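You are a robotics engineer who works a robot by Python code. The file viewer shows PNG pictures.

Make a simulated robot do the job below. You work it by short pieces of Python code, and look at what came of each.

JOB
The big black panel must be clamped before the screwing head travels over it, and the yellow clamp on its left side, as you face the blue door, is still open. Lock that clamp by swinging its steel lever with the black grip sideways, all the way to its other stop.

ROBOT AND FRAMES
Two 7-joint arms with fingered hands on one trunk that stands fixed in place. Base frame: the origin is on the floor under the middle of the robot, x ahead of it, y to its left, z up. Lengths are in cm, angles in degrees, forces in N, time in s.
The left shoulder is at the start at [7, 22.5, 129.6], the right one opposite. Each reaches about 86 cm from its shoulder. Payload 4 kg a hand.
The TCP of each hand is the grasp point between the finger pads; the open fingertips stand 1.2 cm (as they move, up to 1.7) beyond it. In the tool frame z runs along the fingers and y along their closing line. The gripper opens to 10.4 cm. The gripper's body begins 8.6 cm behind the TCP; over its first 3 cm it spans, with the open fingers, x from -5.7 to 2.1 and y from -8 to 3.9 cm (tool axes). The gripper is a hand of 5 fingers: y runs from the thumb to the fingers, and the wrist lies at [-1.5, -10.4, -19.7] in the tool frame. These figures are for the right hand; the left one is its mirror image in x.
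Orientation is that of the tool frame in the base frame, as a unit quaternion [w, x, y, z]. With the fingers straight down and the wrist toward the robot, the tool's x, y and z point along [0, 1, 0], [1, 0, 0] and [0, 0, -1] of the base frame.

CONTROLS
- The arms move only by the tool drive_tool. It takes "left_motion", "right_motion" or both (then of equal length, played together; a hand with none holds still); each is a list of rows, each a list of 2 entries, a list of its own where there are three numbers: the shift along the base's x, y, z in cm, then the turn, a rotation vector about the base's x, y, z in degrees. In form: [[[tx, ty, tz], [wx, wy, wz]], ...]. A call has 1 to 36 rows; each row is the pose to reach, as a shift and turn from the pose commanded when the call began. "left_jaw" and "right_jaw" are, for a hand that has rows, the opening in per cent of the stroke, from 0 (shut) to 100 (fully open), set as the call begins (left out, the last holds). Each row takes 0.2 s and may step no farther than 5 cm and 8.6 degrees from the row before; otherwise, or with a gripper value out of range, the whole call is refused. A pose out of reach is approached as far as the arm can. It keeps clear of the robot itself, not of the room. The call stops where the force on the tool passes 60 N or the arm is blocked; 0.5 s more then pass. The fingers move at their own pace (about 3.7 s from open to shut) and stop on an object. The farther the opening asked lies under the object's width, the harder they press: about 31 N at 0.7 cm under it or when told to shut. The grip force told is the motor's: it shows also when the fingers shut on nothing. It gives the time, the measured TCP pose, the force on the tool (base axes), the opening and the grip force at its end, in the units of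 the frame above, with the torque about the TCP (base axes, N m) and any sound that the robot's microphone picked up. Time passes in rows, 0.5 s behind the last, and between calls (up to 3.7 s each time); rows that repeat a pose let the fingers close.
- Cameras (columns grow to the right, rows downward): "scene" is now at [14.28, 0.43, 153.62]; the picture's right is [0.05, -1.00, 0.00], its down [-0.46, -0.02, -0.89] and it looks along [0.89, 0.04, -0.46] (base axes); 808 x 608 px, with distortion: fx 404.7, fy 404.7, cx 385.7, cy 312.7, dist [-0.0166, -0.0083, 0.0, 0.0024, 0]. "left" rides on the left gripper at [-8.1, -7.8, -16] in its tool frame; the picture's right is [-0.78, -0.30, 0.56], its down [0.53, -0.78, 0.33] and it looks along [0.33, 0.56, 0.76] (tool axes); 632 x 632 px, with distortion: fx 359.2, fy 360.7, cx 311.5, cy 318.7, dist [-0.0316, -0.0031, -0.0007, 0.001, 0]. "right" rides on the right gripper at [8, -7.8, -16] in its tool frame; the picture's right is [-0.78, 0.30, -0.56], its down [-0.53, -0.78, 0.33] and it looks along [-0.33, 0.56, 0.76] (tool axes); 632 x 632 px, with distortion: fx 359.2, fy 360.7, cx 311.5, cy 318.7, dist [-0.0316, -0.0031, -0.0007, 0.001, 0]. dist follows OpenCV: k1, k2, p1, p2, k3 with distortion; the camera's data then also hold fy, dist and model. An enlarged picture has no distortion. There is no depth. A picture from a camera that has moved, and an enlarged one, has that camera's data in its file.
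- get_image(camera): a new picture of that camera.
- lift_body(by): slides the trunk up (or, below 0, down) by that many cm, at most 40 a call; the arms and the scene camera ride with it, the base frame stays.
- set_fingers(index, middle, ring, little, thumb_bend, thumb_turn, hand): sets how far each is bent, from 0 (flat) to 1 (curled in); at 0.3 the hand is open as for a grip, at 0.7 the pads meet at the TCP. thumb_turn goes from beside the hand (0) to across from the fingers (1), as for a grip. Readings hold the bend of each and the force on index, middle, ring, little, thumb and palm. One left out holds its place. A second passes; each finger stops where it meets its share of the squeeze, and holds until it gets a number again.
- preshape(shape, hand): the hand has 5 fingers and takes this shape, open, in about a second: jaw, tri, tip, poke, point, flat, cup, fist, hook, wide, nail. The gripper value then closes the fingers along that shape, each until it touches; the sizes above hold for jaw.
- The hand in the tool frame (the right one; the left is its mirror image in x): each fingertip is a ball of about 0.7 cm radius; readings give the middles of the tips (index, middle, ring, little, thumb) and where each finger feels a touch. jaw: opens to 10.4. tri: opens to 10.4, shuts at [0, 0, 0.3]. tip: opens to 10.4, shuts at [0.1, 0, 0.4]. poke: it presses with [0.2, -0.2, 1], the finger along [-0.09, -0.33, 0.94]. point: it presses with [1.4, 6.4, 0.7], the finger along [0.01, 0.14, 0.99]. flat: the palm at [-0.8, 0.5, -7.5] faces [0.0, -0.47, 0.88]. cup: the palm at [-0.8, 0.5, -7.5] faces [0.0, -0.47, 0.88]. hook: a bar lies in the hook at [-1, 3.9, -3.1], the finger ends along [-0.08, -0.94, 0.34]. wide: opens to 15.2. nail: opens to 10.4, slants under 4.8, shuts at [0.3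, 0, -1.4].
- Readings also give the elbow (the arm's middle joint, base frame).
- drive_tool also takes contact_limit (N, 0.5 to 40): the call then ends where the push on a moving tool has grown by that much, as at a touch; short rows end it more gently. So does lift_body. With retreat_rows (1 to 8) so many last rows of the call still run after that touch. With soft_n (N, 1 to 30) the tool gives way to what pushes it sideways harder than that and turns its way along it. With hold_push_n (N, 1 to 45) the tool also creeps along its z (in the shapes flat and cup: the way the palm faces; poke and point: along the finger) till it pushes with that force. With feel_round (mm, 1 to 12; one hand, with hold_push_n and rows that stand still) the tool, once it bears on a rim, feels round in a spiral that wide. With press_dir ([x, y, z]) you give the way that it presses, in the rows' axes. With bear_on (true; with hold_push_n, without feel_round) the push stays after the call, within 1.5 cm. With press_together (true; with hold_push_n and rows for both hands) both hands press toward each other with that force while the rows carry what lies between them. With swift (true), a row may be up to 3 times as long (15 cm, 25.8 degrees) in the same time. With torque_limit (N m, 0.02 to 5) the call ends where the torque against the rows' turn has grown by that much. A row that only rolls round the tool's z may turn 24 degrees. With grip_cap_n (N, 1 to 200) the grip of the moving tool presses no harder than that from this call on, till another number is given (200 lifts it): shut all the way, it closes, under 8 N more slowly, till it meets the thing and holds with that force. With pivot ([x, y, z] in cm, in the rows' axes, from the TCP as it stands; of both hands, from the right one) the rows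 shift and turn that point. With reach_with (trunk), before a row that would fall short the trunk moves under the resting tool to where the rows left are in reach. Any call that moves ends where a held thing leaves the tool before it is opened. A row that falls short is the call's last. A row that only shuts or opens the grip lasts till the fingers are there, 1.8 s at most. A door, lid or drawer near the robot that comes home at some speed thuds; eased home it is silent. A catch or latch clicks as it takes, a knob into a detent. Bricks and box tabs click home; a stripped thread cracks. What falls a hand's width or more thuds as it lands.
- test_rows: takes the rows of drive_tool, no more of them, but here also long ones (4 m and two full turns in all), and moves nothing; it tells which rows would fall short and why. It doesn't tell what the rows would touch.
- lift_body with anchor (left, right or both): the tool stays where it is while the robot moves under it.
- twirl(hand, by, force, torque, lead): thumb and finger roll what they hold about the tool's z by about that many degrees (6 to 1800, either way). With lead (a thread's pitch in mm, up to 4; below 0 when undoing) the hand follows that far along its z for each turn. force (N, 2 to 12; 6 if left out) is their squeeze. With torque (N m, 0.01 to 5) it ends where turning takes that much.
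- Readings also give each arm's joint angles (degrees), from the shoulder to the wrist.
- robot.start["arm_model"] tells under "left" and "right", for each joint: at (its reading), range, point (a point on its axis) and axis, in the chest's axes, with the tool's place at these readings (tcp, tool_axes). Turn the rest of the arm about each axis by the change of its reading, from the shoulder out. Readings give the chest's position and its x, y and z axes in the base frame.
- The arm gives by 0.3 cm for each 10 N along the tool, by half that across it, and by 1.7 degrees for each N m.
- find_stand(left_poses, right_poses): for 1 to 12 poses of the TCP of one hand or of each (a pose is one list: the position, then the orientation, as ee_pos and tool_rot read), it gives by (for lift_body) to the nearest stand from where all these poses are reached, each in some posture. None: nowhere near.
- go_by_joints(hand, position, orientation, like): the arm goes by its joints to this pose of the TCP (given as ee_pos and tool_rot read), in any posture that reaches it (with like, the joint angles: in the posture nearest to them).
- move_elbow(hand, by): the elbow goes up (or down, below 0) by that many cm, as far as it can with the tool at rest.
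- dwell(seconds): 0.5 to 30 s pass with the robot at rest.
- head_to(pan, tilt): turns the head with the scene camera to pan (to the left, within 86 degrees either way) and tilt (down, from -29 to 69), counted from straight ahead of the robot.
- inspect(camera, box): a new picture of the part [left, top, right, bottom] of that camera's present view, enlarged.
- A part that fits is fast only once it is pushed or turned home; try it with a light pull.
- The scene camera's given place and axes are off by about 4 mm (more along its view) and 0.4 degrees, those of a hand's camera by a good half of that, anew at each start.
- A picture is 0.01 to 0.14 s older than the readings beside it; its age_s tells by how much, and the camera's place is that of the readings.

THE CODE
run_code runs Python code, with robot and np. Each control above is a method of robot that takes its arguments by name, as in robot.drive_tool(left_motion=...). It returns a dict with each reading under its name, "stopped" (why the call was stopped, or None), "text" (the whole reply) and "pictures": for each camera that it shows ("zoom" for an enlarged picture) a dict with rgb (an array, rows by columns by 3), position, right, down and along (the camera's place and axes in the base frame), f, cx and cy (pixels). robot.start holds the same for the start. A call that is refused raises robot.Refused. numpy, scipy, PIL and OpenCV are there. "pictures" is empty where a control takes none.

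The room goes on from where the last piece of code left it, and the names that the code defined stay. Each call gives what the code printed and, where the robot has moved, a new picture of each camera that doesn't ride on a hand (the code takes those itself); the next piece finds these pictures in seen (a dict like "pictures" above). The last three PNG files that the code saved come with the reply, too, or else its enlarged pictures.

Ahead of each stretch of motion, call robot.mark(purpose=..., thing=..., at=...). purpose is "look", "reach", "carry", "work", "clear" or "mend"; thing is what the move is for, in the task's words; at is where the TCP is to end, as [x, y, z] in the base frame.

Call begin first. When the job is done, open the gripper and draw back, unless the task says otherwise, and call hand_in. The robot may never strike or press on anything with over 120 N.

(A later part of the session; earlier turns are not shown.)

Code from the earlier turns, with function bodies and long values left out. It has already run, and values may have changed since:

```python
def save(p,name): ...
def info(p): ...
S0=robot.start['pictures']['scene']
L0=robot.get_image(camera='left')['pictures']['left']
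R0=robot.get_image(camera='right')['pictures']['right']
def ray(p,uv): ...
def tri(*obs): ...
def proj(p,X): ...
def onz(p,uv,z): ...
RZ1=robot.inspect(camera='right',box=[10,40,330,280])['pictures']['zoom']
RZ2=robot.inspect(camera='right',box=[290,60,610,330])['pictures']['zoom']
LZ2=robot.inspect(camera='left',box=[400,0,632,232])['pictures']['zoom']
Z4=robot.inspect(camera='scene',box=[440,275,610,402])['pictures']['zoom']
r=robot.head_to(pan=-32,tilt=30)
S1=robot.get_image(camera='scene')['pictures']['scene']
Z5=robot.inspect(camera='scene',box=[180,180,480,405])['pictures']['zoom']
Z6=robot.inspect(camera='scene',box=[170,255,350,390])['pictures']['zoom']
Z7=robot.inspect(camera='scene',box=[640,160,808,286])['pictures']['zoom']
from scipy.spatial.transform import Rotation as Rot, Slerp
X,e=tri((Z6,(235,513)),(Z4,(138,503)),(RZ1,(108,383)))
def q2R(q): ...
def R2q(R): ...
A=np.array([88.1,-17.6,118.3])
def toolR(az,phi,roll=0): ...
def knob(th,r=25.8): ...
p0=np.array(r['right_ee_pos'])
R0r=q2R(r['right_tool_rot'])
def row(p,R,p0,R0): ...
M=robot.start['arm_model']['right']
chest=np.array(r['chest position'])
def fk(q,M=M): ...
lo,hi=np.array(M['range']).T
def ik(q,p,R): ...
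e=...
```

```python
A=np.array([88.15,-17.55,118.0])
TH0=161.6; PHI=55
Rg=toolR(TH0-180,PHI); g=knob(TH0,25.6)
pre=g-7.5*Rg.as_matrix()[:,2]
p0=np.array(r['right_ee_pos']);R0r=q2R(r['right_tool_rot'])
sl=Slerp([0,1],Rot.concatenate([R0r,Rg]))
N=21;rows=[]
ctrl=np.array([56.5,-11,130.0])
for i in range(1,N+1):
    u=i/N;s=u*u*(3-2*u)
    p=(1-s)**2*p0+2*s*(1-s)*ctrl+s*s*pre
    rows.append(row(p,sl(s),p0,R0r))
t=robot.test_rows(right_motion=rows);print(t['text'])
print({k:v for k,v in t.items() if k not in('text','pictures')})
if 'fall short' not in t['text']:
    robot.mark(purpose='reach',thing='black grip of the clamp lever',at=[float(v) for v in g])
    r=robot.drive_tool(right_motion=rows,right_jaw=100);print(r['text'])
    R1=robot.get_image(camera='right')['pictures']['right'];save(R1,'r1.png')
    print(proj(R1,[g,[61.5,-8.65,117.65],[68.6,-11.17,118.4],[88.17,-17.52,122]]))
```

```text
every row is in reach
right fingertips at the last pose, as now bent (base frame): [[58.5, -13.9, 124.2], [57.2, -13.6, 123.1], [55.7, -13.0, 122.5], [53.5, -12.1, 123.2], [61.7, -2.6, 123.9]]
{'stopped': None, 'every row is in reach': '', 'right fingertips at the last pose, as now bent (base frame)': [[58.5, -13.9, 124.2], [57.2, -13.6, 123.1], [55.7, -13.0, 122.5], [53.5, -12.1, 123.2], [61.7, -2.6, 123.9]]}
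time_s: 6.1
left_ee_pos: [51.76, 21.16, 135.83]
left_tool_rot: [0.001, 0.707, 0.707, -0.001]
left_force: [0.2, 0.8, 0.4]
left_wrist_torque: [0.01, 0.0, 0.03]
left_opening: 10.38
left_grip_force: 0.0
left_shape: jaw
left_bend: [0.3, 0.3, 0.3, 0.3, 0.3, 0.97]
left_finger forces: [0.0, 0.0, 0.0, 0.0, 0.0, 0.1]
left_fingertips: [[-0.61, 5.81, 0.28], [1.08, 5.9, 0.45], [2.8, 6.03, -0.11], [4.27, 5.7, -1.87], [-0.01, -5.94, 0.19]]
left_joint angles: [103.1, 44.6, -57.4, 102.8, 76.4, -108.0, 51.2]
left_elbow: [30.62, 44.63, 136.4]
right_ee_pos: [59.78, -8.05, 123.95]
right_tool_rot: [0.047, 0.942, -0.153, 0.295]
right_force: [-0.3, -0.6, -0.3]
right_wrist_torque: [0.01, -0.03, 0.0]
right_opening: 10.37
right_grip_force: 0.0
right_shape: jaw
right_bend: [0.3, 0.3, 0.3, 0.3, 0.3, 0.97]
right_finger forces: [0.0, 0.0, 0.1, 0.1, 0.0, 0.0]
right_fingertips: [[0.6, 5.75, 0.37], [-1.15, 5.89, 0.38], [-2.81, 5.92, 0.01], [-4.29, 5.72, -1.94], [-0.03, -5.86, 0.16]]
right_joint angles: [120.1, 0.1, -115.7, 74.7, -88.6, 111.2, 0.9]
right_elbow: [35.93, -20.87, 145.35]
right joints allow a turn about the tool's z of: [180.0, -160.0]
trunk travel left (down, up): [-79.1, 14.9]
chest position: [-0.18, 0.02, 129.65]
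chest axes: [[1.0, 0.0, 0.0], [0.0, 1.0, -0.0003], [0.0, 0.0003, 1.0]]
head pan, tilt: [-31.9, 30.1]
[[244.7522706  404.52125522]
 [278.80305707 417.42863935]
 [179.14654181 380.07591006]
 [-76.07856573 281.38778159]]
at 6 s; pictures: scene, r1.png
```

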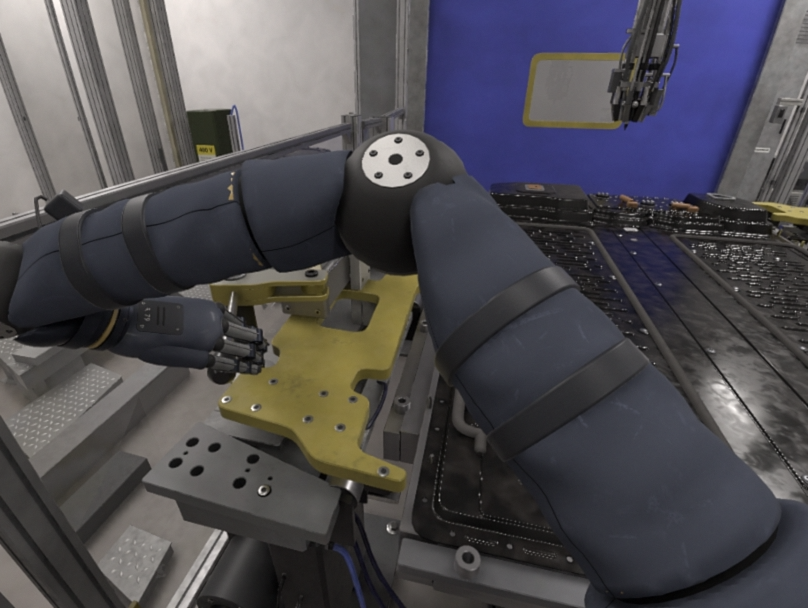

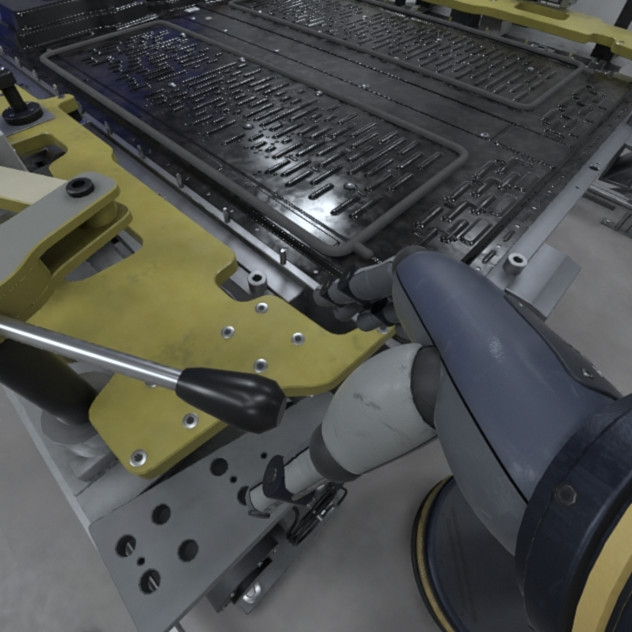

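```python
RZ4=robot.inspect(camera='right',box=[140,320,310,480])['pictures']['zoom']; save(RZ4,'rz4.png')
RZ5=robot.inspect(camera='right',box=[400,0,632,130])['pictures']['zoom']; save(RZ5,'rz5.png')
print(proj(RZ4,[g,[61.5,-8.65,117.65],[68.6,-11.17,118.4]]))
print('neck',tri((Z6,(254,398)),(Z4,(174,388)),(RZ1,(238,337)),(R1,(181,381))), tri((RZ1,(238,337)),(R1,(181,381))))
print('pin1',tri((RZ2,(108,342)),(R1,(80,185))))
print('screwA',tri((RZ1,(264,415)),(R1,(138,458))),tri((RZ1,(264,415)),(R1,(138,458)),(LZ2,(432,459))))
```

```text
[[392.52624946 328.44018742]
 [517.39255638 375.40126573]
 [150.63741958 239.89273014]]
neck (array([ 68.51, -11.15, 118.46]), [0.15, 0.24, 0.17, 0.1]) (array([ 68.51, -11.1 , 118.56]), [0.12, 0.12])
pin1 (array([ 81.1 , -30.27, 121.2 ]), [0.04, 0.04])
screwA (array([ 77.68, -10.05, 101.8 ]), [0.03, 0.03]) (array([ 77.82, -10.01, 101.21]), [0.25, 0.19, 0.36])
at 6 s; pictures: rz4.png, rz5.png
```

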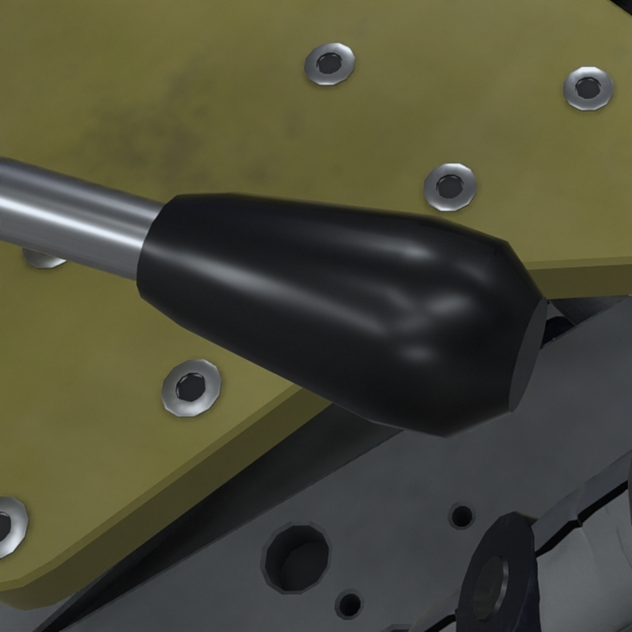

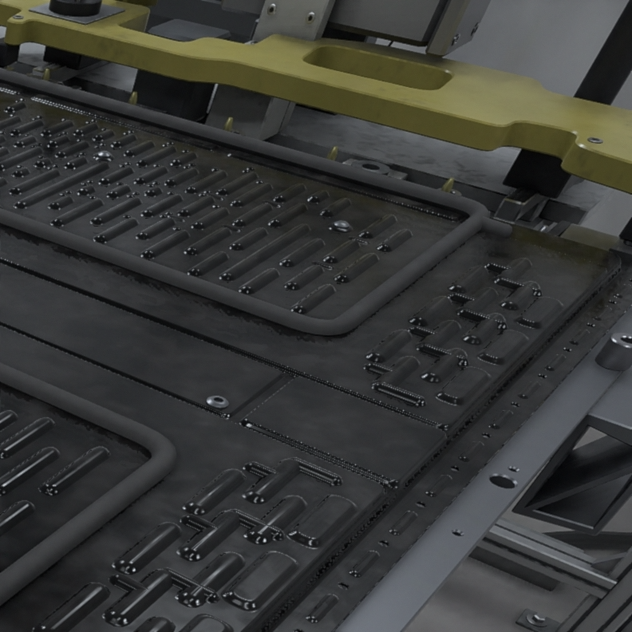

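```python
print('end',tri((RZ1,(62,403)),(RZ4,(529,356))),tri((Z6,(229,553)),(Z4,(125,540)),(RZ1,(62,403)),(RZ4,(529,356))))
print('wide',tri((RZ1,(112,383)),(RZ4,(432,324))))
print('neck',tri((RZ1,(238,337)),(RZ4,(156,244))))
```

```text
end (array([ 61.28,  -8.78, 118.36]), [0.04, 0.04]) (array([ 61.3 ,  -8.73, 117.86]), [0.26, 0.29, 0.26, 0.21])
wide (array([ 63.09,  -9.37, 118.51]), [0.05, 0.05])
neck (array([ 68.54, -11.1 , 118.53]), [0.12, 0.12])
at 6 s; pictures: none, as the robot has not moved
```

```python
A=np.array([88.15,-17.5,118.4]); TH0=162.0
Rm=Rg.as_matrix()
K0=knob(TH0,25.9)
g=K0+0.2*Rm[:,0]+0.5*Rm[:,2]
p0=pre.copy()
N=8;rows=[]
for i in range(1,N+1):
    u=i/N;s=u*u*(3-2*u)
    rows.append([[float(v) for v in (g-p0)*s],[0,0,0]])
def show(r):
    print('\n'.join(l for l in r['text'].split('\n') if not l.startswith(('left','chest axes','trunk','head'))))
robot.mark(purpose='reach',thing='black grip of the clamp lever',at=[float(v) for v in g])
r=robot.drive_tool(right_motion=rows,right_jaw=68);show(r);print(g)
if r['stopped'] is None and np.linalg.norm(r['right_force'])<4:
    r=robot.drive_tool(right_motion=[[[0,0,0],[0,0,0]]],right_jaw=0);show(r)
R2=robot.get_image(camera='right')['pictures']['right'];save(R2,'r2.png')
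```

```text
time_s: 8.2
right_ee_pos: [64.04, -9.88, 118.04]
right_tool_rot: [0.047, 0.942, -0.152, 0.295]
right_force: [0.2, 0.9, -1.0]
right_wrist_torque: [-0.02, 0.01, 0.04]
right_opening: 6.96
right_grip_force: 0.0
right_shape: jaw
right_bend: [0.43, 0.43, 0.43, 0.43, 0.44, 0.99]
right_finger forces: [0.1, 0.0, 0.0, 0.0, 0.0, 0.0]
right_fingertips: [[0.58, 4.28, 0.3], [-1.05, 4.2, 0.42], [-2.69, 4.24, 0.03], [-4.34, 4.61, -1.31], [0.03, -4.27, 0.27]]
right_joint angles: [113.7, -1.3, -121.7, 68.1, -92.2, 104.0, -1.6]
right_elbow: [37.61, -20.08, 141.68]
right joints allow a turn about the tool's z of: [180.0, -160.0]
chest position: [0.07, 0.08, 129.51]
[ 63.94521743  -9.63869718 118.10513927]
time_s: 10.5
right_ee_pos: [64.06, -9.84, 118.0]
right_tool_rot: [0.045, 0.942, -0.151, 0.295]
right_force: [0.3, -1.0, -0.1]
right_mean force: [-0.02, 0.04, 0.09]
right_wrist_torque: [0.06, -0.03, 0.04]
right_opening: 2.49
right_grip_force: 31.5
right_shape: jaw
right_bend: [0.6, 0.59, 0.65, 0.65, 0.56, 1.0]
right_finger forces: [16.1, 9.8, 3.0, 0.1, 28.6, 0.0]
right_fingertips: [[0.73, 1.99, 0.44], [-1.04, 2.14, 0.49], [-2.79, 1.4, -0.07], [-4.26, 1.6, -1.26], [0.1, -2.47, 0.2]]
right_touch: [[0.64, 1.59, 0.49], [-0.98, 1.68, 0.42], [-2.36, 1.04, -0.11], -, [0.03, -2.05, 0.33]]
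right_joint angles: [113.6, -1.3, -121.7, 68.1, -92.2, 103.9, -1.6]
right_elbow: [37.61, -20.08, 141.68]
right joints allow a turn about the tool's z of: [180.0, -160.0]
chest position: [0.06, 0.08, 129.51]
at 10 s; pictures: scene, r2.png
```

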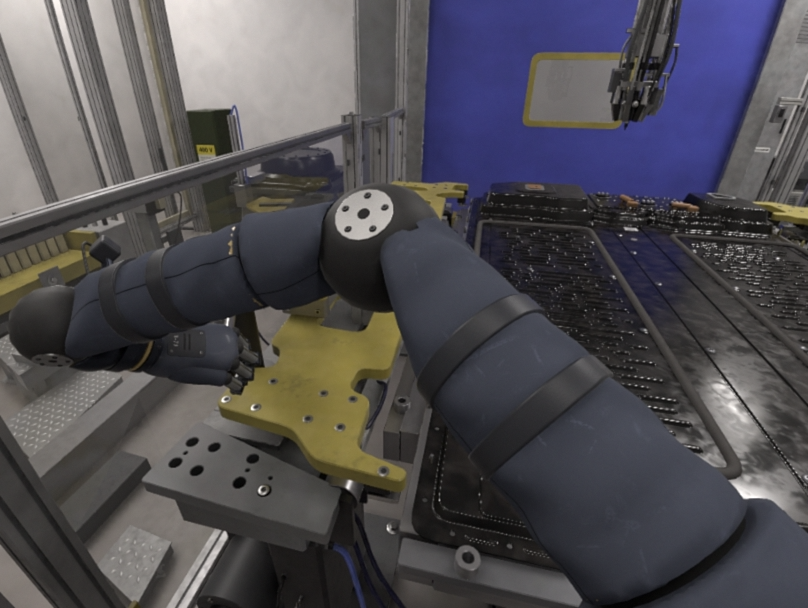

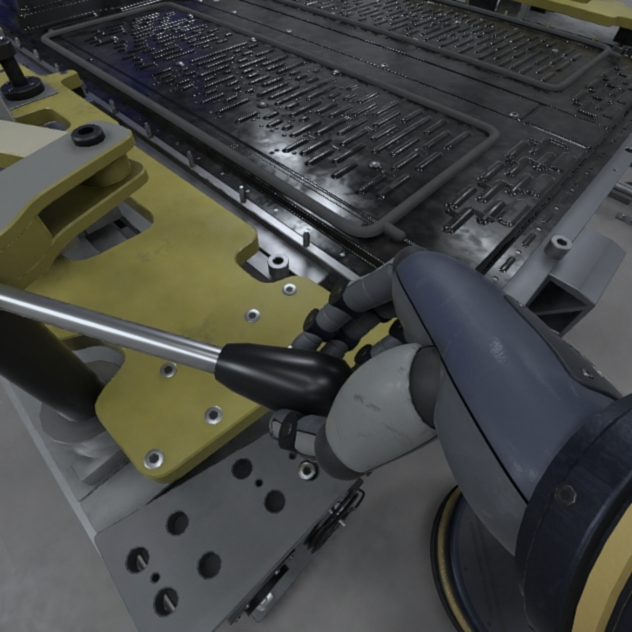

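```python
def polar(r):
    p=np.array(r['right_ee_pos']);d=p-A;th=np.arctan2(d[1],d[0])
    er=np.array([np.cos(th),np.sin(th),0]);et=np.array([-np.sin(th),np.cos(th),0]);F=np.array(r['right_force'])
    return dict(th=round(np.degrees(th)%360,1),r=round(np.hypot(*d[:2]),2),z=p[2],Fr=round(F@er,1),Ft=round(F@et,1),Fz=F[2])
def swing(deg,step=1.5,**kw):
    p=np.array(r['right_ee_pos'])
    n=int(np.ceil(abs(deg)/step))
    rows=[[[0,0,0],[0,0,deg*i/n]] for i in range(1,n+1)]
    return robot.drive_tool(right_motion=rows,pivot=[float(v) for v in A-p],**kw)
print(polar(r))
robot.mark(purpose='work',thing='steel lever with the black grip',at=[float(v) for v in knob(239,25.3)])
r=swing(27,contact_limit=20);show(r);print(polar(r))
R3=robot.get_image(camera='right')['pictures']['right'];save(R3,'r3.png')
```

```text
{'th': np.float64(162.4), 'r': np.float64(25.28), 'z': np.float64(118.0), 'Fr': np.float64(-0.6), 'Ft': np.float64(0.9), 'Fz': np.float64(-0.1)}
time_s: 12.0
right_ee_pos: [63.77, -10.12, 117.98]
right_tool_rot: [0.027, 0.947, -0.115, 0.299]
right_force: [5.2, 9.3, 0.2]
right_wrist_torque: [0.03, -0.05, 0.01]
right_opening: 2.06
right_grip_force: 31.1
right_shape: jaw
right_bend: [0.64, 0.64, 0.67, 0.65, 0.55, 0.99]
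right_finger forces: [14.5, 6.9, 0.0, 0.0, 29.6, 0.0]
right_fingertips: [[0.55, 1.45, 0.31], [-1.15, 1.59, 0.24], [-2.67, 1.21, 0.05], [-4.26, 1.6, -1.26], [0.36, -2.93, 0.34]]
right_touch: [[0.58, 1.16, 0.45], [-0.94, 1.2, 0.3], -, -, [0.15, -2.49, 0.43]]
right_joint angles: [115.5, 2.7, -121.4, 75.5, -94.3, 100.7, -1.4]
right_elbow: [37.43, -22.62, 142.49]
right joints allow a turn about the tool's z of: [190.0, -160.0]
chest position: [0.09, 0.37, 129.44]
stopped in row 4 (right hand): the force on the tool changed by as much as was asked; the commanded pose now lies on the row's line, as far along as the tool got
{'th': np.float64(163.2), 'r': np.float64(25.47), 'z': np.float64(117.98), 'Fr': np.float64(-2.3), 'Ft': np.float64(-10.4), 'Fz': np.float64(0.2)}
at 12 s; pictures: scene, r3.png
```

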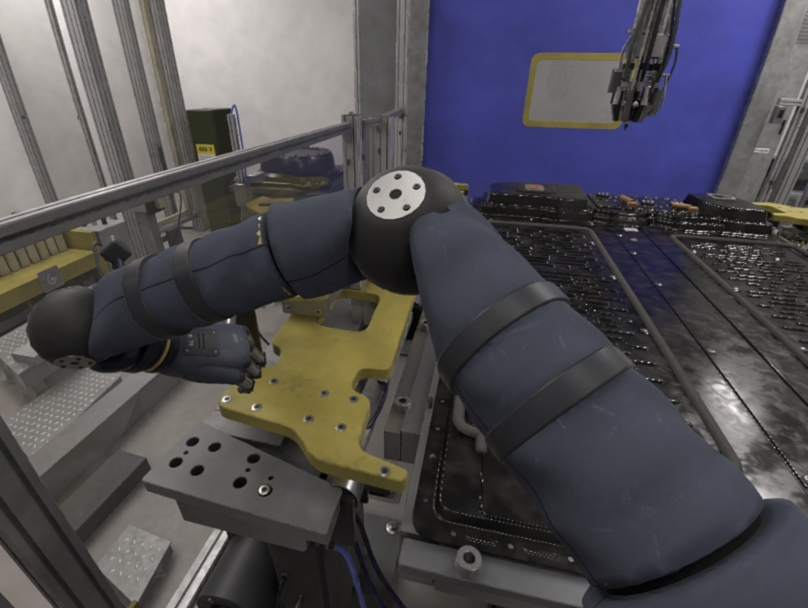

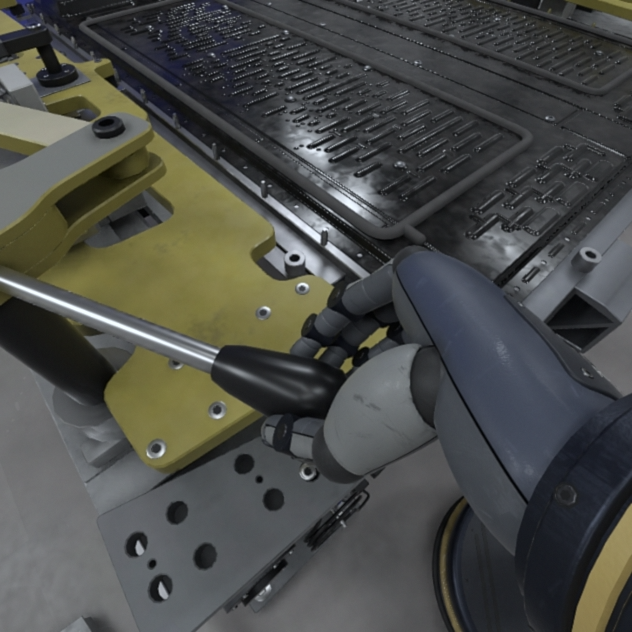

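```python
for nm,Pp,pin,neck,sa in [('R1',R1,(80,185),(181,381),(138,458)),('R2',R2,(88,132),(221,361),(153,459)),('R3',R3,(108,123),(217,362),(155,449))]:
    print(nm,onz(Pp,pin,121.2),onz(Pp,neck,118.5),onz(Pp,sa,101.5))
RZ6=robot.inspect(camera='right',box=[0,0,300,300])['pictures']['zoom']; save(RZ6,'rz6.png')
print(proj(RZ6,[81.1,-30.27,121.2]))
LZ3=robot.inspect(camera='left',box=[400,0,632,232])['pictures']['zoom']; save(LZ3,'lz3.png')
print(info(LZ2),info(LZ3))
print(proj(LZ2,[[68.54,-11.1,118.5],[77.8,-10,101.2]]),proj(LZ3,[[68.54,-11.1,118.5],[77.8,-10,101.2]]))
```

```text
R1 [ 81.05 -30.22 121.2 ] [ 68.42 -11.05 118.5 ] [ 77.79 -10.11 101.5 ]
R2 [ 81.29 -30.24 121.2 ] [ 68.63 -11.05 118.5 ] [ 78.12 -10.16 101.5 ]
R3 [ 81.24 -30.36 121.2 ] [ 68.59 -11.05 118.5 ] [ 77.99 -10.19 101.5 ]
[[248.71230429 277.68799844]]
{'position': array([ 43.87,  13.2 , 151.96]), 'right': array([-0.2962, -0.7768, -0.5557]), 'down': array([-0.7769,  0.5344, -0.3329]), 'along': array([ 0.5556,  0.3331, -0.7618]), 'f': 898.1, 'cx': -221.9, 'cy': 847.2, 'age_s': 0.027} {'position': array([ 44.16,  13.48, 151.8 ]), 'right': array([-0.3002, -0.7768, -0.5535]), 'down': array([-0.7756,  0.5366, -0.3323]), 'along': array([ 0.5552,  0.3296, -0.7636]), 'f': 898.1, 'cx': -221.9, 'cy': 847.2, 'age_s': 0.046}
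[[649.07284448 240.42641673]
 [430.65503756 452.90955339]] [[657.11972173 235.12584661]
 [432.93579766 450.9002104 ]]
at 12 s; pictures: rz6.png, lz3.png
```

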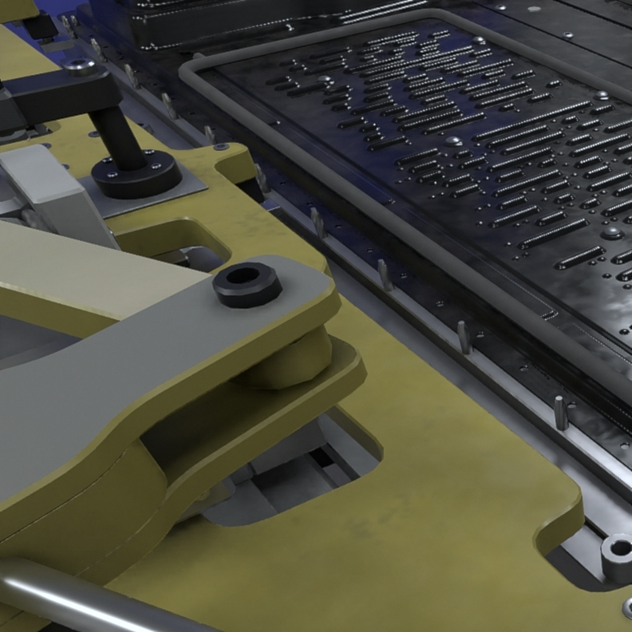

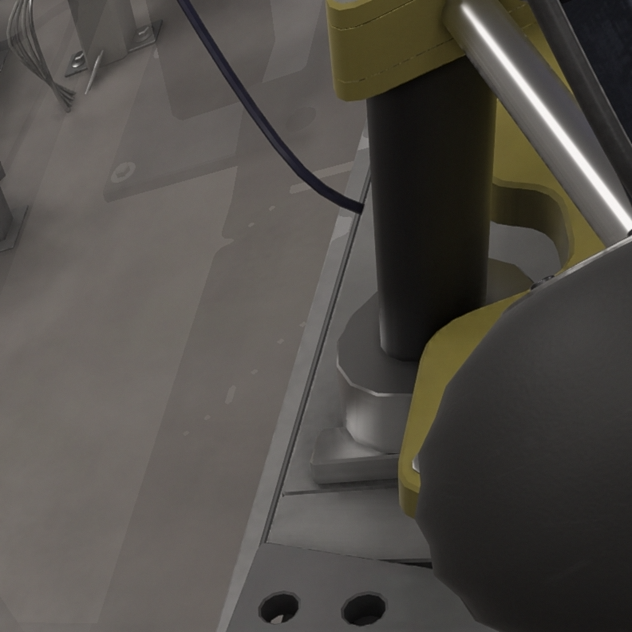

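```python
p=np.array(r['right_ee_pos']);Rc=q2R(r['right_tool_rot'])
def arc_rows(p,th1,rad,turn,step=1.2):
    d=p-A;th0=np.degrees(np.arctan2(d[1],d[0]))%360;r0=np.hypot(*d[:2])
    n=int(np.ceil(abs(th1-th0)/step));rows=[]
    for i in range(1,n+1):
        s=i/n;q=knob(th0+(th1-th0)*s,r0+(rad-r0)*s);q[2]=p[2]
        rows.append([[float(v) for v in q-p],[0,0,float(turn*s)]])
    return rows
for th1,turn in [(150,-8),(140,0),(135,0),(130,5),(125,10)]:
    print(th1,turn,robot.test_rows(right_motion=arc_rows(p,th1,25.3,turn))['text'].split('\n')[0][:200])
robot.mark(purpose='work',thing='steel lever with the black grip',at=[float(v) for v in knob(150,25.3)])
r=robot.drive_tool(right_motion=arc_rows(p,150,25.3,-8),contact_limit=30);show(r);print(polar(r))
R4=robot.get_image(camera='right')['pictures']['right'];save(R4,'r4.png')
```

```text
150 -8 every row is in reach
140 0 every row is in reach
135 0 right hand would fall short: row 23, 24 (row 23: the arm would meet the robot's body; short by 0.5 cm and 0.0 degrees; no clear posture reaches the last pose from here; it does with the tool turned by
130 5 right hand would fall short: row 25, 26, 27, 28 (row 25: the arm would meet the robot's body; short by 0.5 cm and 0.0 degrees; no clear posture reaches the last pose from here; it does with the tool t
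125 10 right hand would fall short: row 27, 28, 29, 30, 31, 32 (row 27: the arm would meet the robot's body; short by 0.6 cm and 0.0 degrees; no clear posture reaches the last pose from here; it does with th
time_s: 14.8
right_ee_pos: [65.5, -5.46, 118.12]
right_tool_rot: [0.06, 0.936, -0.184, 0.295]
right_force: [-7.3, -0.2, 0.4]
right_wrist_torque: [0.05, 0.05, -0.25]
right_opening: 2.25
right_grip_force: 30.5
right_shape: jaw
right_bend: [0.58, 0.58, 0.65, 0.65, 0.57, 0.99]
right_finger forces: [18.9, 10.7, 7.3, 0.1, 26.2, 0.1]
right_fingertips: [[0.47, 2.19, 0.48], [-1.23, 2.26, 0.47], [-2.8, 1.49, -0.01], [-4.26, 1.6, -1.26], [0.39, -2.26, 0.25]]
right_touch: [[0.58, 1.83, 0.47], [-1.15, 1.77, 0.42], [-2.49, 1.07, 0.09], -, [0.34, -1.79, 0.36]]
right_joint angles: [102.7, -10.0, -108.6, 47.3, -106.5, 113.9, -8.3]
right_elbow: [38.5, -14.71, 136.16]
right joints allow a turn about the tool's z of: [200.0, -170.0]
chest position: [-0.17, 0.06, 129.54]
{'th': np.float64(152.0), 'r': np.float64(25.65), 'z': np.float64(118.12), 'Fr': np.float64(6.4), 'Ft': np.float64(3.6), 'Fz': np.float64(0.4)}
at 15 s; pictures: scene, r4.png
```

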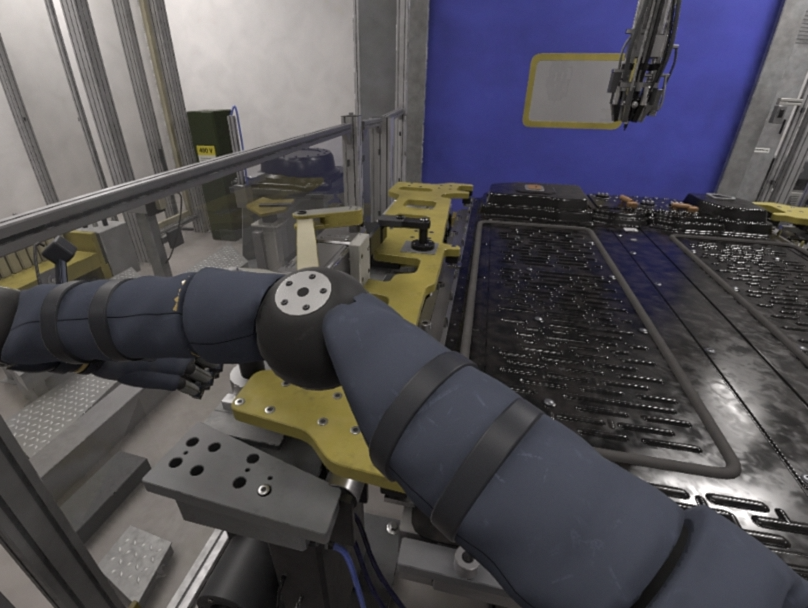

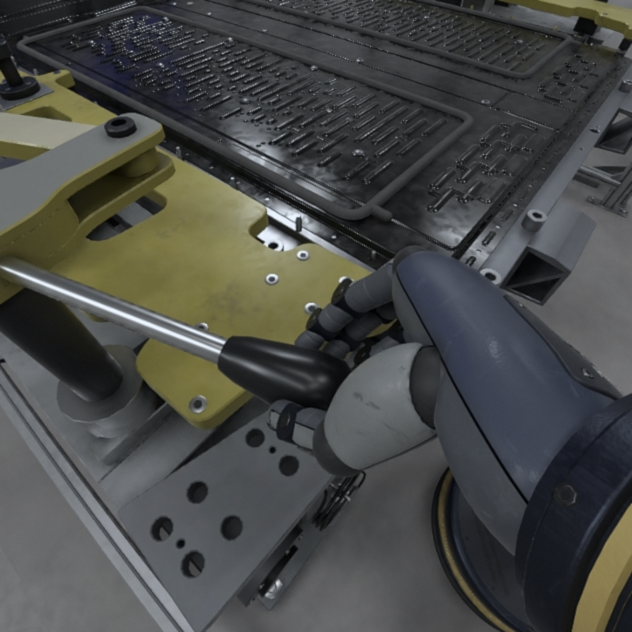

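```python
S2=seen['scene']
print('screwA',onz(R4,(198,404),101.5),tri((R4,(198,404)),(S2,(239,401))),'pin',onz(R4,(121,123),121.2),'neck',onz(R4,(226,353),118.5))
Z8=robot.inspect(camera='scene',box=[280,160,490,318])['pictures']['zoom']; save(Z8,'z8.png')
RZ7=robot.inspect(camera='right',box=[0,0,330,330])['pictures']['zoom']; save(RZ7,'rz7.png')
L1=robot.get_image(camera='left')['pictures']['left']; save(L1,'l1.png')
p=np.array(r['right_ee_pos']);Rc=q2R(r['right_tool_rot'])
for th1,az,phi in [(135,-10,55),(130,-10,55),(130,-10,30),(125,-10,20),(125,0,20),(120,0,20),(120,15,20),(115,15,20)]:
    q=knob(th1,25.5);q[2]=118.1
    t=robot.test_rows(right_motion=[row(q,toolR(az,phi),p,Rc)])
    w=q+toolR(az,phi).apply([-1.5,-10.4,-19.7])
    print(th1,az,phi,w.round(),np.linalg.norm(w-[7,-22.5,129.6]).round(1),t['text'].split('\n')[0][:160])
```

```text
screwA [ 75.82 -11.97 101.5 ] (array([ 75.83, -11.87, 101.04]), [0.29, 0.29]) pin [ 78.97 -28.31 121.2 ] neck [ 69.79  -7.52 118.5 ]
135 -10 55 [ 60.  13. 133.] 63.5 right hand would fall short: row 1 (row 1: the arm would meet the robot's body; short by 1.3 cm and 2.0 degrees; no clear posture reaches the last pose from her
130 -10 55 [ 61.  14. 133.] 65.7 right hand would fall short: row 1 (row 1: the arm would meet the robot's body; short by 4.6 cm and 6.0 degrees; no clear posture reaches the last pose from her
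130 -10 30 [ 56.  15. 127.] 62.0 right hand would fall short: row 1 (row 1: the arm would meet the robot's body; short by 0.5 cm and 1.0 degrees; another posture of the arm reaches the last pos
125 -10 20 [ 57.  17. 123.] 63.7 right hand would fall short: row 1 (row 1: the arm would meet the robot's body; short by 3.5 cm and 10.0 degrees; no clear posture reaches the last pose from he
125 0 20 [ 54.  14. 123.] 60.1 every row is in reach
120 0 20 [ 56.  15. 123.] 62.3 right hand would fall short: row 1 (row 1: the arm would meet the robot's body; short by 1.0 cm and 3.0 degrees; no clear posture reaches the last pose from her
120 15 20 [ 54.  10. 123.] 57.6 every row is in reach
115 15 20 [ 56.  11. 123.] 59.8 every row is in reach
at 15 s; pictures: scene, z8.png, rz7.png, l1.png
```

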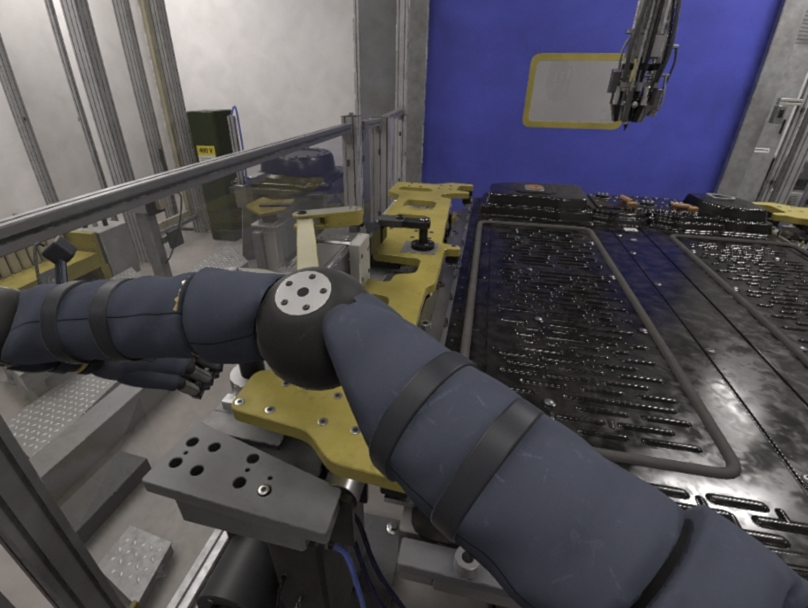

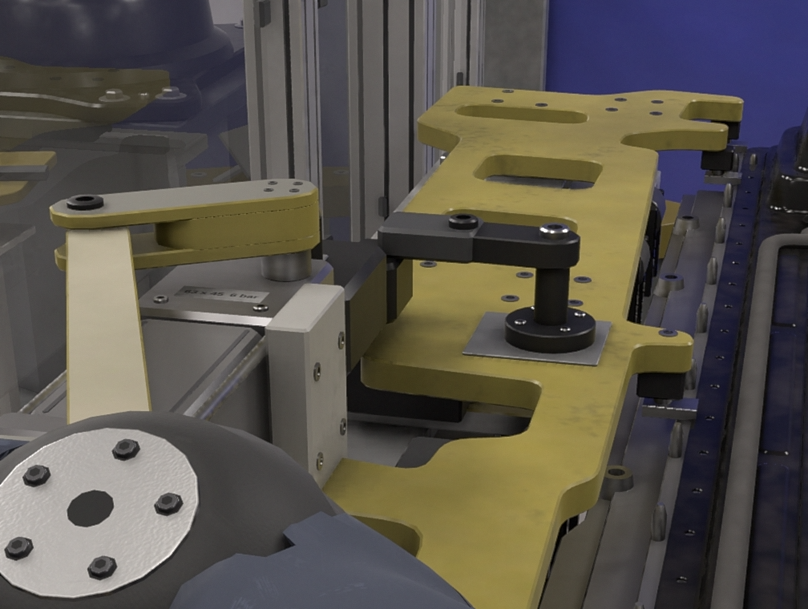

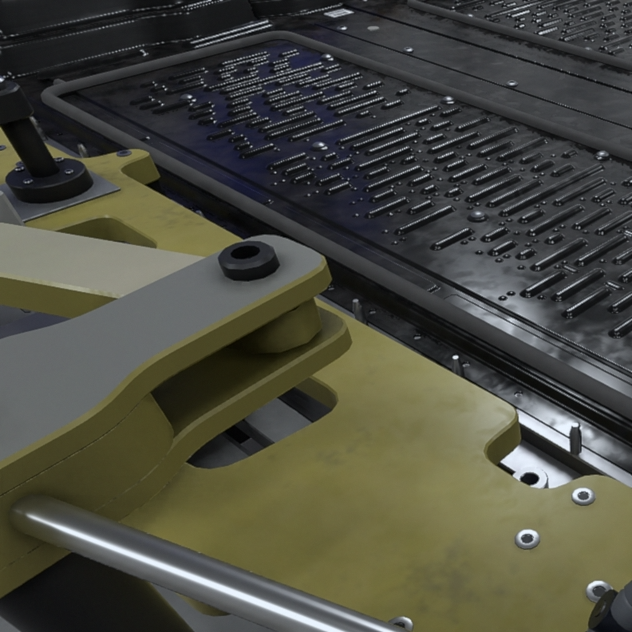

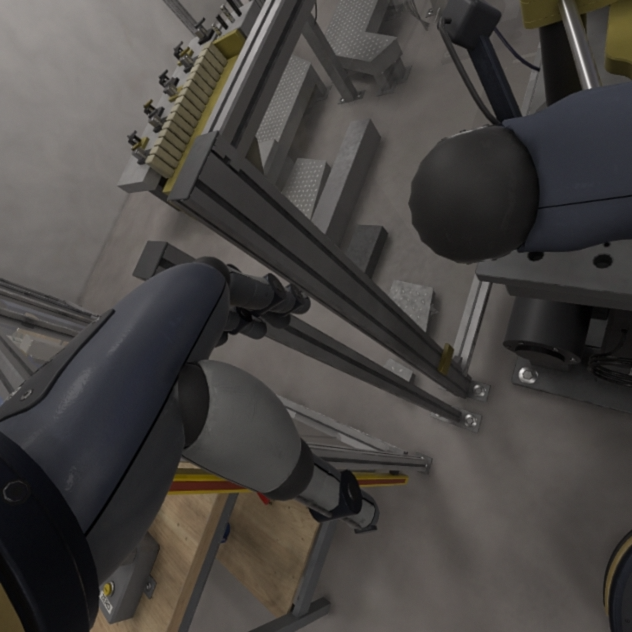

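```python
n_=np.array([np.cos(np.radians(44)),np.sin(np.radians(44)),0]);u_=np.array([n_[1],-n_[0],0])
def uv(X): X=np.array(X);return np.round([X@u_,X@n_,X[2]],1)
X,e=tri((R1,(257,277)),(R2,(278,261)),(S1,(401,401)),(R0,(277,396)),(S0,(641,484)));print('bush',X,e,uv(X))
X,e=tri((R1,(283,250)),(R2,(306,234)),(R3,(324,231)),(R4,(298,219)));print('pin',X,e,uv(X))
X,e=tri((R0,(123,578)),(S1,(438,520)));print('flange hole',X,e,uv(X))
X,e=tri((R0,(254,537)),(S1,(481,449)),(S0,(743,592)),(R4,(388,217)));print('pipe stub',X,e,uv(X))
X,e=tri((Z8,(668,332)),(RZ7,(124,154)));print('tab screw',X,e,uv(X),uv(onz(Z8,(668,332),101)))
print('near tab', uv(onz(S1,(384,471),100.6)))
for z in (88,90,92):
    print(z,[uv(onz(Z8,q,z)) for q in [(657,600),(698,600),(706,400),(730,400)]])
print('C',uv(onz(Z8,(85,200),121.1)),onz(Z8,(85,200),121.1),'before',onz(Z5,(328,81),121.1),'D',onz(Z8,(284,186),120.4))
print('A',onz(Z6,(284,63),122),'B',onz(Z6,(636,79),121.1))
```

```text
bush [ 68.18 -43.69  92.09] [0.5, 0.42, 0.54, 0.74, 0.66] [78.8 18.7 92.1]
pin [ 63.53 -51.14  92.04] [0.17, 0.19, 0.15, 0.25] [80.9 10.2 92. ]
flange hole [ 39.97 -31.82  95.34] [0.62, 0.62] [50.7  6.6 95.3]
pipe stub [ 47.62 -47.23  94.19] [0.8, 0.17, 0.51, 0.35] [67.1  1.4 94.2]
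tab screw [ 119.35 -100.72  100.14] [0.21, 0.21] [155.4  15.9 100.1] [152.4  15.7 101. ]
near tab [ 52.9  16.3 100.6]
88 [array([124.7,  12.7,  88. ]), array([125.5,   9.4,  88. ]), array([168.1,  12.1,  88. ]), array([168.7,   9.7,  88. ])]
90 [array([121.2,  12.5,  90. ]), array([122. ,   9.3,  90. ]), array([163.3,  12. ,  90. ]), array([163.9,   9.6,  90. ])]
92 [array([117.8,  12.2,  92. ]), array([118.5,   9.1,  92. ]), array([158.5,  11.8,  92. ]), array([159.1,   9.4,  92. ])]
C [115.1  55.8 121.1] [120.12 -44.06 121.1 ] before [122.66 -44.77 121.1 ] D [117.97 -59.26 120.4 ]
A [ 88.16 -17.45 122.  ] B [ 80.56 -30.29 121.1 ]
at 15 s; pictures: none, as the robot has not moved
```

```python
p=np.array(r['right_ee_pos']);Rc=q2R(r['right_tool_rot'])
def poseR(th,yawrel,phi,roll):
    ax=np.array([np.cos(np.radians(th-180)),np.sin(np.radians(th-180)),0])
    return Rot.from_rotvec(ax*np.radians(roll))*toolR(th-180+yawrel,phi)
print(np.degrees((poseR(152,6,55,0)*Rc.inv()).magnitude()))
for th1 in (132,126,120):
  for yr,phi,roll in [(20,55,30),(30,55,15),(30,45,20),(30,40,30),(40,40,0),(40,40,15),(40,40,30),(30,55,35),(35,25,0),(45,25,10),(10,55,50)]:
    q=knob(th1,25.7);q[2]=118.1
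    Rt=poseR(th1,yr,phi,roll)
    t=robot.test_rows(right_motion=[row(q,Rt,p,Rc)])
    w=q+Rt.apply([-1.5,-10.4,-19.7])
    rel=np.degrees((Rt*poseR(th1,6,55,0).inv()).magnitude())
    print(th1,yr,phi,roll,'rel',rel.round(),w.round(),np.linalg.norm(w-[7,-22.5,129.6]).round(1),t['text'].split('\n')[0][:125].replace('right hand would fall short: row 1 (row 1:',''))
```

```text
0.379223694227615
132 20 55 30 rel 33.0 [ 59.  11. 134.] 61.7 every row is in reach
132 30 55 15 rel 28.0 [ 59.  13. 134.] 63.1  the arm would meet the robot's body; short by 0.6 cm and 1.0 degrees; no clear pos
132 30 45 20 rel 35.0 [ 57.  13. 131.] 61.0 every row is in reach
132 30 40 30 rel 44.0 [ 55.  13. 129.] 59.0 every row is in reach
132 40 40 0 rel 37.0 [ 57.  14. 130.] 61.6 every row is in reach
132 40 40 15 rel 42.0 [ 54.  12. 129.] 58.7 every row is in reach
132 40 40 30 rel 51.0 [ 52.  10. 127.] 56.2 every row is in reach
132 30 55 35 rel 42.0 [ 55.   9. 132.] 57.9 every row is in reach
132 35 25 0 rel 41.0 [ 55.  16. 125.] 61.8  the arm would meet the robot's body; short by 0.4 cm and 1.0 degrees; the last pos
132 45 25 10 rel 52.0 [ 52.  12. 124.] 57.3 every row is in reach
132 10 55 50 rel 50.0 [ 57.   8. 134.] 58.3 every row is in reach
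126 20 55 30 rel 33.0 [ 62.  14. 134.] 65.9  the arm would meet the robot's body; short by 5.6 cm and 16.0 degrees; no clear po
126 30 55 15 rel 28.0 [ 63.  16. 134.] 67.4  the arm would meet the robot's body; short by 6.8 cm and 9.0 degrees; no clear pos
126 30 45 20 rel 35.0 [ 60.  16. 131.] 65.6  the arm would meet the robot's body; short by 5.2 cm and 13.0 degrees; no clear po
126 30 40 30 rel 44.0 [ 58.  16. 129.] 63.7  the arm would meet the robot's body; short by 2.6 cm and 9.0 degrees; no clear pos
126 40 40 0 rel 37.0 [ 60.  17. 130.] 66.2  the arm would meet the robot's body; short by 6.3 cm and 10.0 degrees; no clear po
126 40 40 15 rel 42.0 [ 58.  16. 129.] 63.4  the arm would meet the robot's body; short by 2.4 cm and 6.0 degrees; no clear pos
126 40 40 30 rel 51.0 [ 56.  14. 127.] 60.9 every row is in reach
126 30 55 35 rel 42.0 [ 58.  12. 132.] 62.2 every row is in reach
126 35 25 0 rel 41.0 [ 59.  19. 125.] 66.7  the arm would meet the robot's body; short by 6.4 cm and 17.0 degrees; no clear po
126 45 25 10 rel 52.0 [ 56.  16. 124.] 62.1  the arm would meet the robot's body; short by 0.9 cm and 3.0 degrees; no clear pos
126 10 55 50 rel 50.0 [ 59.  11. 134.] 62.4 every row is in reach
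120 20 55 30 rel 33.0 [ 65.  17. 134.] 70.2  the arm would meet the robot's body; short by 9.9 cm and 24.0 degrees; no clear po
120 30 55 15 rel 28.0 [ 66.  18. 134.] 71.8  the arm is stretched; short by 10.5 cm and 12.0 degrees; no clear posture reaches 
120 30 45 20 rel 35.0 [ 64.  19. 131.] 70.2  the arm would meet the robot's body; short by 9.7 cm and 19.0 degrees; no clear po
120 30 40 30 rel 44.0 [ 61.  19. 129.] 68.4  the arm would meet the robot's body; short by 8.4 cm and 24.0 degrees; no clear po
120 40 40 0 rel 37.0 [ 64.  20. 130.] 70.9  the arm would meet the robot's body; short by 10.2 cm and 11.0 degrees; no clear p
120 40 40 15 rel 42.0 [ 61.  19. 129.] 68.1  the arm would meet the robot's body; short by 8.7 cm and 17.0 degrees; no clear po
120 40 40 30 rel 51.0 [ 59.  17. 127.] 65.6  the arm would meet the robot's body; short by 5.9 cm and 16.0 degrees; no clear po
120 30 55 35 rel 42.0 [ 62.  15. 132.] 66.5  the arm would meet the robot's body; short by 7.3 cm and 18.0 degrees; no clear po
120 35 25 0 rel 41.0 [ 63.  22. 125.] 71.6  the arm would meet the robot's body; short by 10.3 cm and 22.0 degrees; no clear p
120 45 25 10 rel 52.0 [ 59.  19. 124.] 66.9  the arm would meet the robot's body; short by 7.4 cm and 20.0 degrees; no clear po
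120 10 55 50 rel 50.0 [ 63.  14. 134.] 66.5  the arm would meet the robot's body; short by 7.7 cm and 30.0 degrees; no clear po
at 15 s; pictures: scene
```

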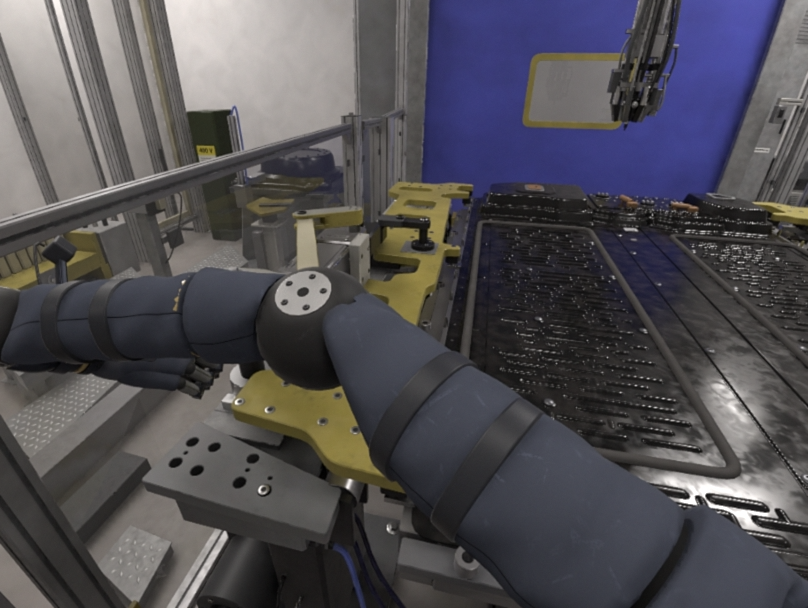

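```python
def toolL(az,phi): return toolR(az,phi,180)
def bez(P,s):
    P=[np.array(x,float) for x in P]
    while len(P)>1: P=[(1-s)*a+s*b for a,b in zip(P[:-1],P[1:])]
    return P[0]
def segd(X,a,b):
    t=np.clip((X-a)@(b-a)/((b-a)@(b-a)),0,1);return np.linalg.norm(X-a-t*(b-a))
p=np.array(r['right_ee_pos']);Rc=q2R(r['right_tool_rot'])
restp=np.array([57,-37,129.]);restR=toolR(28,52)
sl=Slerp([0,1],Rot.concatenate([Rc,restR]))
N=18;rowsR=[]
tips=np.array([[0.6,5,0.4],[-1.1,5,0.4],[-2.8,5,0],[-4.3,5,-1.6],[0,-5,0.3]])
for i in range(1,N+1):
    u=i/N;s=u*u*(3-2*u)
    q=bez([p,p-12*Rc.as_matrix()[:,2],[57,-12,130],restp],s);Rq=sl(s**1.7)
    rowsR.append(row(q,Rq,p,Rc))
    print(i,q.round(1),round(min(segd(x,knob(152,26.3),knob(152,20)) for x in q+Rq.apply(tips))-3.0,1),end='; ')
print();print(robot.test_rows(right_motion=rowsR)['text'])
pl=np.array(r['left_ee_pos']);Rl=q2R(r['left_tool_rot'])
ML=robot.start['arm_model']['left']
def ikL(q,p,R):
    q=np.array(q,float)
    for it in range(60):
        P_,R_,pts,axs=fk(q,ML)
        e=np.r_[(p-P_)/30,Rot.from_matrix(R.as_matrix()@R_.T).as_rotvec()]
        if np.linalg.norm(e)<1e-4:break
        J=np.vstack([np.cross(axs,P_-pts).T/30,axs.T])
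        q=np.clip(q+np.degrees(J.T@np.linalg.solve(J@J.T+1e-3*np.eye(6),e)),lo,hi)
    return q,np.linalg.norm(e)
for phi in [55,65,75]:
    q=np.array(r['left_joint angles']); Rg=toolL(-27.5,phi); g=knob(152.5); pre=g-7.5*Rg.as_matrix()[:,2]
    sl=Slerp([0,1],Rot.concatenate([Rl,Rg]))
    print('phi',phi,'turn',np.degrees((Rg*Rl.inv()).magnitude()).round())
    for s in np.linspace(0,1,20): q,e=ikL(q,pl+(pre-pl)*s,sl(s))
    print(' pre',q.round(),round(e,3),fk(q,ML)[2][3].round(),fk(q,ML)[2][5].round())
    for th in np.arange(152.5,106,-3):
        q,e=ikL(q,knob(th),toolL(th-180,phi))
        if round(152.5-th)%15==0: print(' ',th,q.round(),round(e,3),fk(q,ML)[2][3].round(),fk(q,ML)[2][5].round())
print('left posts',onz(S0,(12,252),134),onz(L0,(152,260),134),onz(L0,(472,421),0),onz(L0,(481,391),0),onz(L0,(426,463),0))
```

```text
1 [ 65.3  -5.4 118.4] 1.9; 2 [ 64.9  -5.2 119.1] 1.9; 3 [ 64.2  -5.1 120.2] 2.1; 4 [ 63.3  -5.  121.5] 2.5; 5 [ 62.3  -5.3 122.9] 3.3; 6 [ 61.4  -5.9 124.3] 4.2; 7 [ 60.4  -7.  125.6] 5.2; 8 [ 59.6  -8.6 126.7] 6.2; 9 [ 58.9 -10.9 127.6] 7.5; 10 [ 58.3 -13.7 128.3] 9.1; 11 [ 57.8 -17.  128.8] 11.2; 12 [ 57.5 -20.7 129.1] 13.9; 13 [ 57.2 -24.5 129.2] 16.9; 14 [ 57.1 -28.3 129.2] 20.1; 15 [ 57.  -31.7 129.2] 23.0; 16 [ 57.  -34.5 129.1] 25.5; 17 [ 57.  -36.3 129. ] 27.1; 18 [ 57. -37. 129.] 27.7; 
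every row is in reach
right fingertips at the last pose, as now bent (base frame): [[59.2, -38.4, 128.8], [58.1, -39.2, 127.8], [56.3, -39.1, 127.2], [54.7, -40.2, 127.2], [56.9, -34.7, 129.0]]
phi 55 turn 71.0
 pre [  91.    3.  -74.   85.   38. -114.  138.] 0.0 [ 40.  22. 131.] [ 45.  -7. 140.]
  152.5 [  87.   -1.  -78.   75.   34. -105.  138.] 0.0 [ 40.  20. 128.] [ 49.  -9. 134.]
  137.5 [ 86.  13. -77.  82.  37. -88. 123.] 0.0 [ 39.  28. 128.] [ 53.   1. 134.]
  122.5 [ 85.  20. -74.  73.  45. -68. 100.] 0.0 [ 38.  32. 128.] [ 59.   9. 134.]
  107.5 [ 86.  15. -70.  47.  65. -53.  61.] 0.0 [ 39.  29. 128.] [ 67.  16. 134.]
phi 65 turn 67.0
 pre [  96.   -2.  -74.   72.   45. -115.  129.] 0.0 [ 39.  19. 134.] [ 49.  -9. 142.]
  152.5 [  90.   -5.  -78.   65.   41. -107.  130.] 0.0 [ 40.  18. 130.] [ 52. -10. 136.]
  137.5 [ 89.   8. -78.  73.  42. -93. 114.] 0.0 [ 40.  25. 130.] [ 55.  -1. 136.]
  122.5 [ 89.  14. -75.  65.  48. -76.  92.] 0.0 [ 39.  29. 129.] [ 60.   7. 136.]
  107.5 [ 89.   9. -70.  39.  61. -60.  56.] 0.0 [ 40.  26. 130.] [ 68.  13. 136.]
phi 75 turn 64.0
 pre [ 101.   -9.  -77.   54.   51. -114.  118.] 0.0 [ 38.  15. 136.] [ 53. -11. 144.]
  152.5 [  94.  -11.  -81.   52.   48. -107.  121.] 0.0 [ 39.  14. 132.] [ 55. -12. 137.]
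  137.5 [ 93.   2. -80.  61.  48. -96. 106.] 0.0 [ 40.  22. 132.] [ 57.  -3. 137.]
  122.5 [ 92.   8. -79.  55.  51. -81.  84.] 0.0 [ 40.  25. 131.] [ 62.   4. 137.]
  107.5 [ 93.   1. -74.  26.  61. -64.  49.] 0.0 [ 40.  21. 132.] [ 68.  10. 137.]
left posts [ 70.32  61.48 134.  ] [ 75.83  36.45 134.  ] [71.28 31.89  0.  ] [79.68 23.19  0.  ] [64.63 55.52  0.  ]
at 15 s; pictures: scene
```

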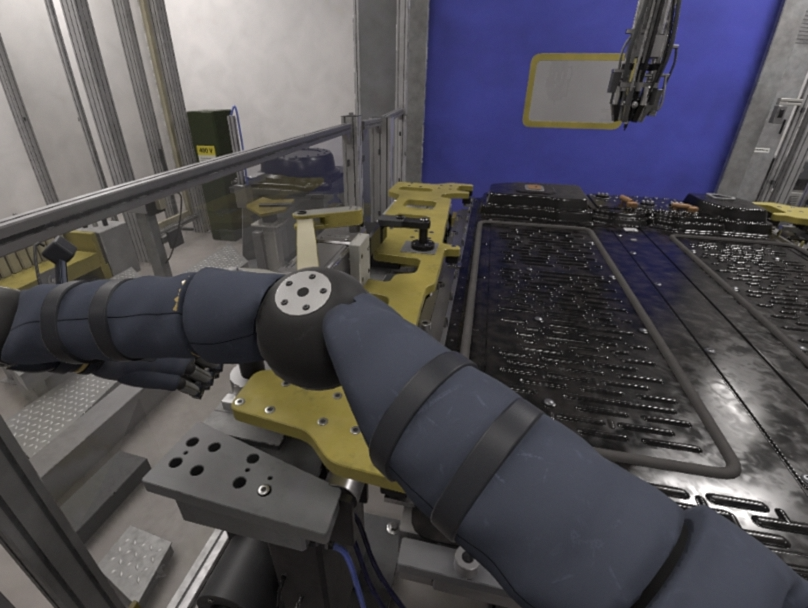

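```python
robot.mark(purpose='clear',thing='black grip of the clamp lever',at=[float(v) for v in restp])
r=robot.drive_tool(right_motion=[[[0,0,0],[0,0,0]]]*6+rowsR,right_jaw=100);print(r['text'])
R5=robot.get_image(camera='right')['pictures']['right'];save(R5,'r5.png')
Z9=robot.inspect(camera='scene',box=[140,255,350,412])['pictures']['zoom']; save(Z9,'z9.png')
LZ4=robot.inspect(camera='left',box=[400,0,632,232])['pictures']['zoom']; save(LZ4,'lz4.png')
```

```text
time_s: 22.5
left_ee_pos: [51.7, 21.21, 135.95]
left_tool_rot: [-0.001, 0.707, 0.707, -0.002]
left_force: [-0.6, 0.4, -0.3]
left_wrist_torque: [0.0, -0.01, -0.03]
left_opening: 10.38
left_grip_force: 0.1
left_shape: jaw
left_bend: [0.3, 0.3, 0.3, 0.3, 0.3, 0.97]
left_finger forces: [0.0, 0.0, 0.0, 0.0, 0.1, 0.1]
left_fingertips: [[-0.61, 5.81, 0.28], [1.08, 5.9, 0.45], [2.8, 6.03, -0.11], [4.27, 5.7, -1.87], [-0.01, -5.94, 0.19]]
left_joint angles: [103.1, 44.7, -57.3, 102.9, 76.4, -108.1, 51.2]
left_elbow: [30.71, 44.45, 136.09]
right_ee_pos: [57.68, -36.98, 128.94]
right_tool_rot: [-0.081, 0.917, 0.231, 0.316]
right_force: [0.4, 0.5, 0.2]
right_wrist_torque: [0.01, 0.0, 0.0]
right_opening: 9.93
right_grip_force: 0.0
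right_shape: jaw
right_bend: [0.3, 0.3, 0.3, 0.31, 0.33, 0.97]
right_finger forces: [0.0, 0.0, 0.0, 0.0, 0.1, 0.0]
right_fingertips: [[0.6, 5.78, 0.3], [-1.16, 5.82, 0.38], [-2.66, 5.92, 0.1], [-4.27, 5.65, -1.92], [0.1, -5.99, 0.25]]
right_joint angles: [133.3, 70.2, -114.7, 113.3, -116.5, 76.6, -61.9]
right_elbow: [17.11, -52.74, 137.74]
right joints allow a turn about the tool's z of: [270.0, -70.0]
trunk travel left (down, up): [-79.0, 15.0]
chest position: [0.02, -0.0, 129.59]
chest axes: [[1.0, 0.0, -0.0001], [0.0, 1.0, 0.0001], [0.0001, -0.0001, 1.0]]
head pan, tilt: [-31.9, 30.1]
at 23 s; pictures: scene, r5.png, z9.png, lz4.png
```

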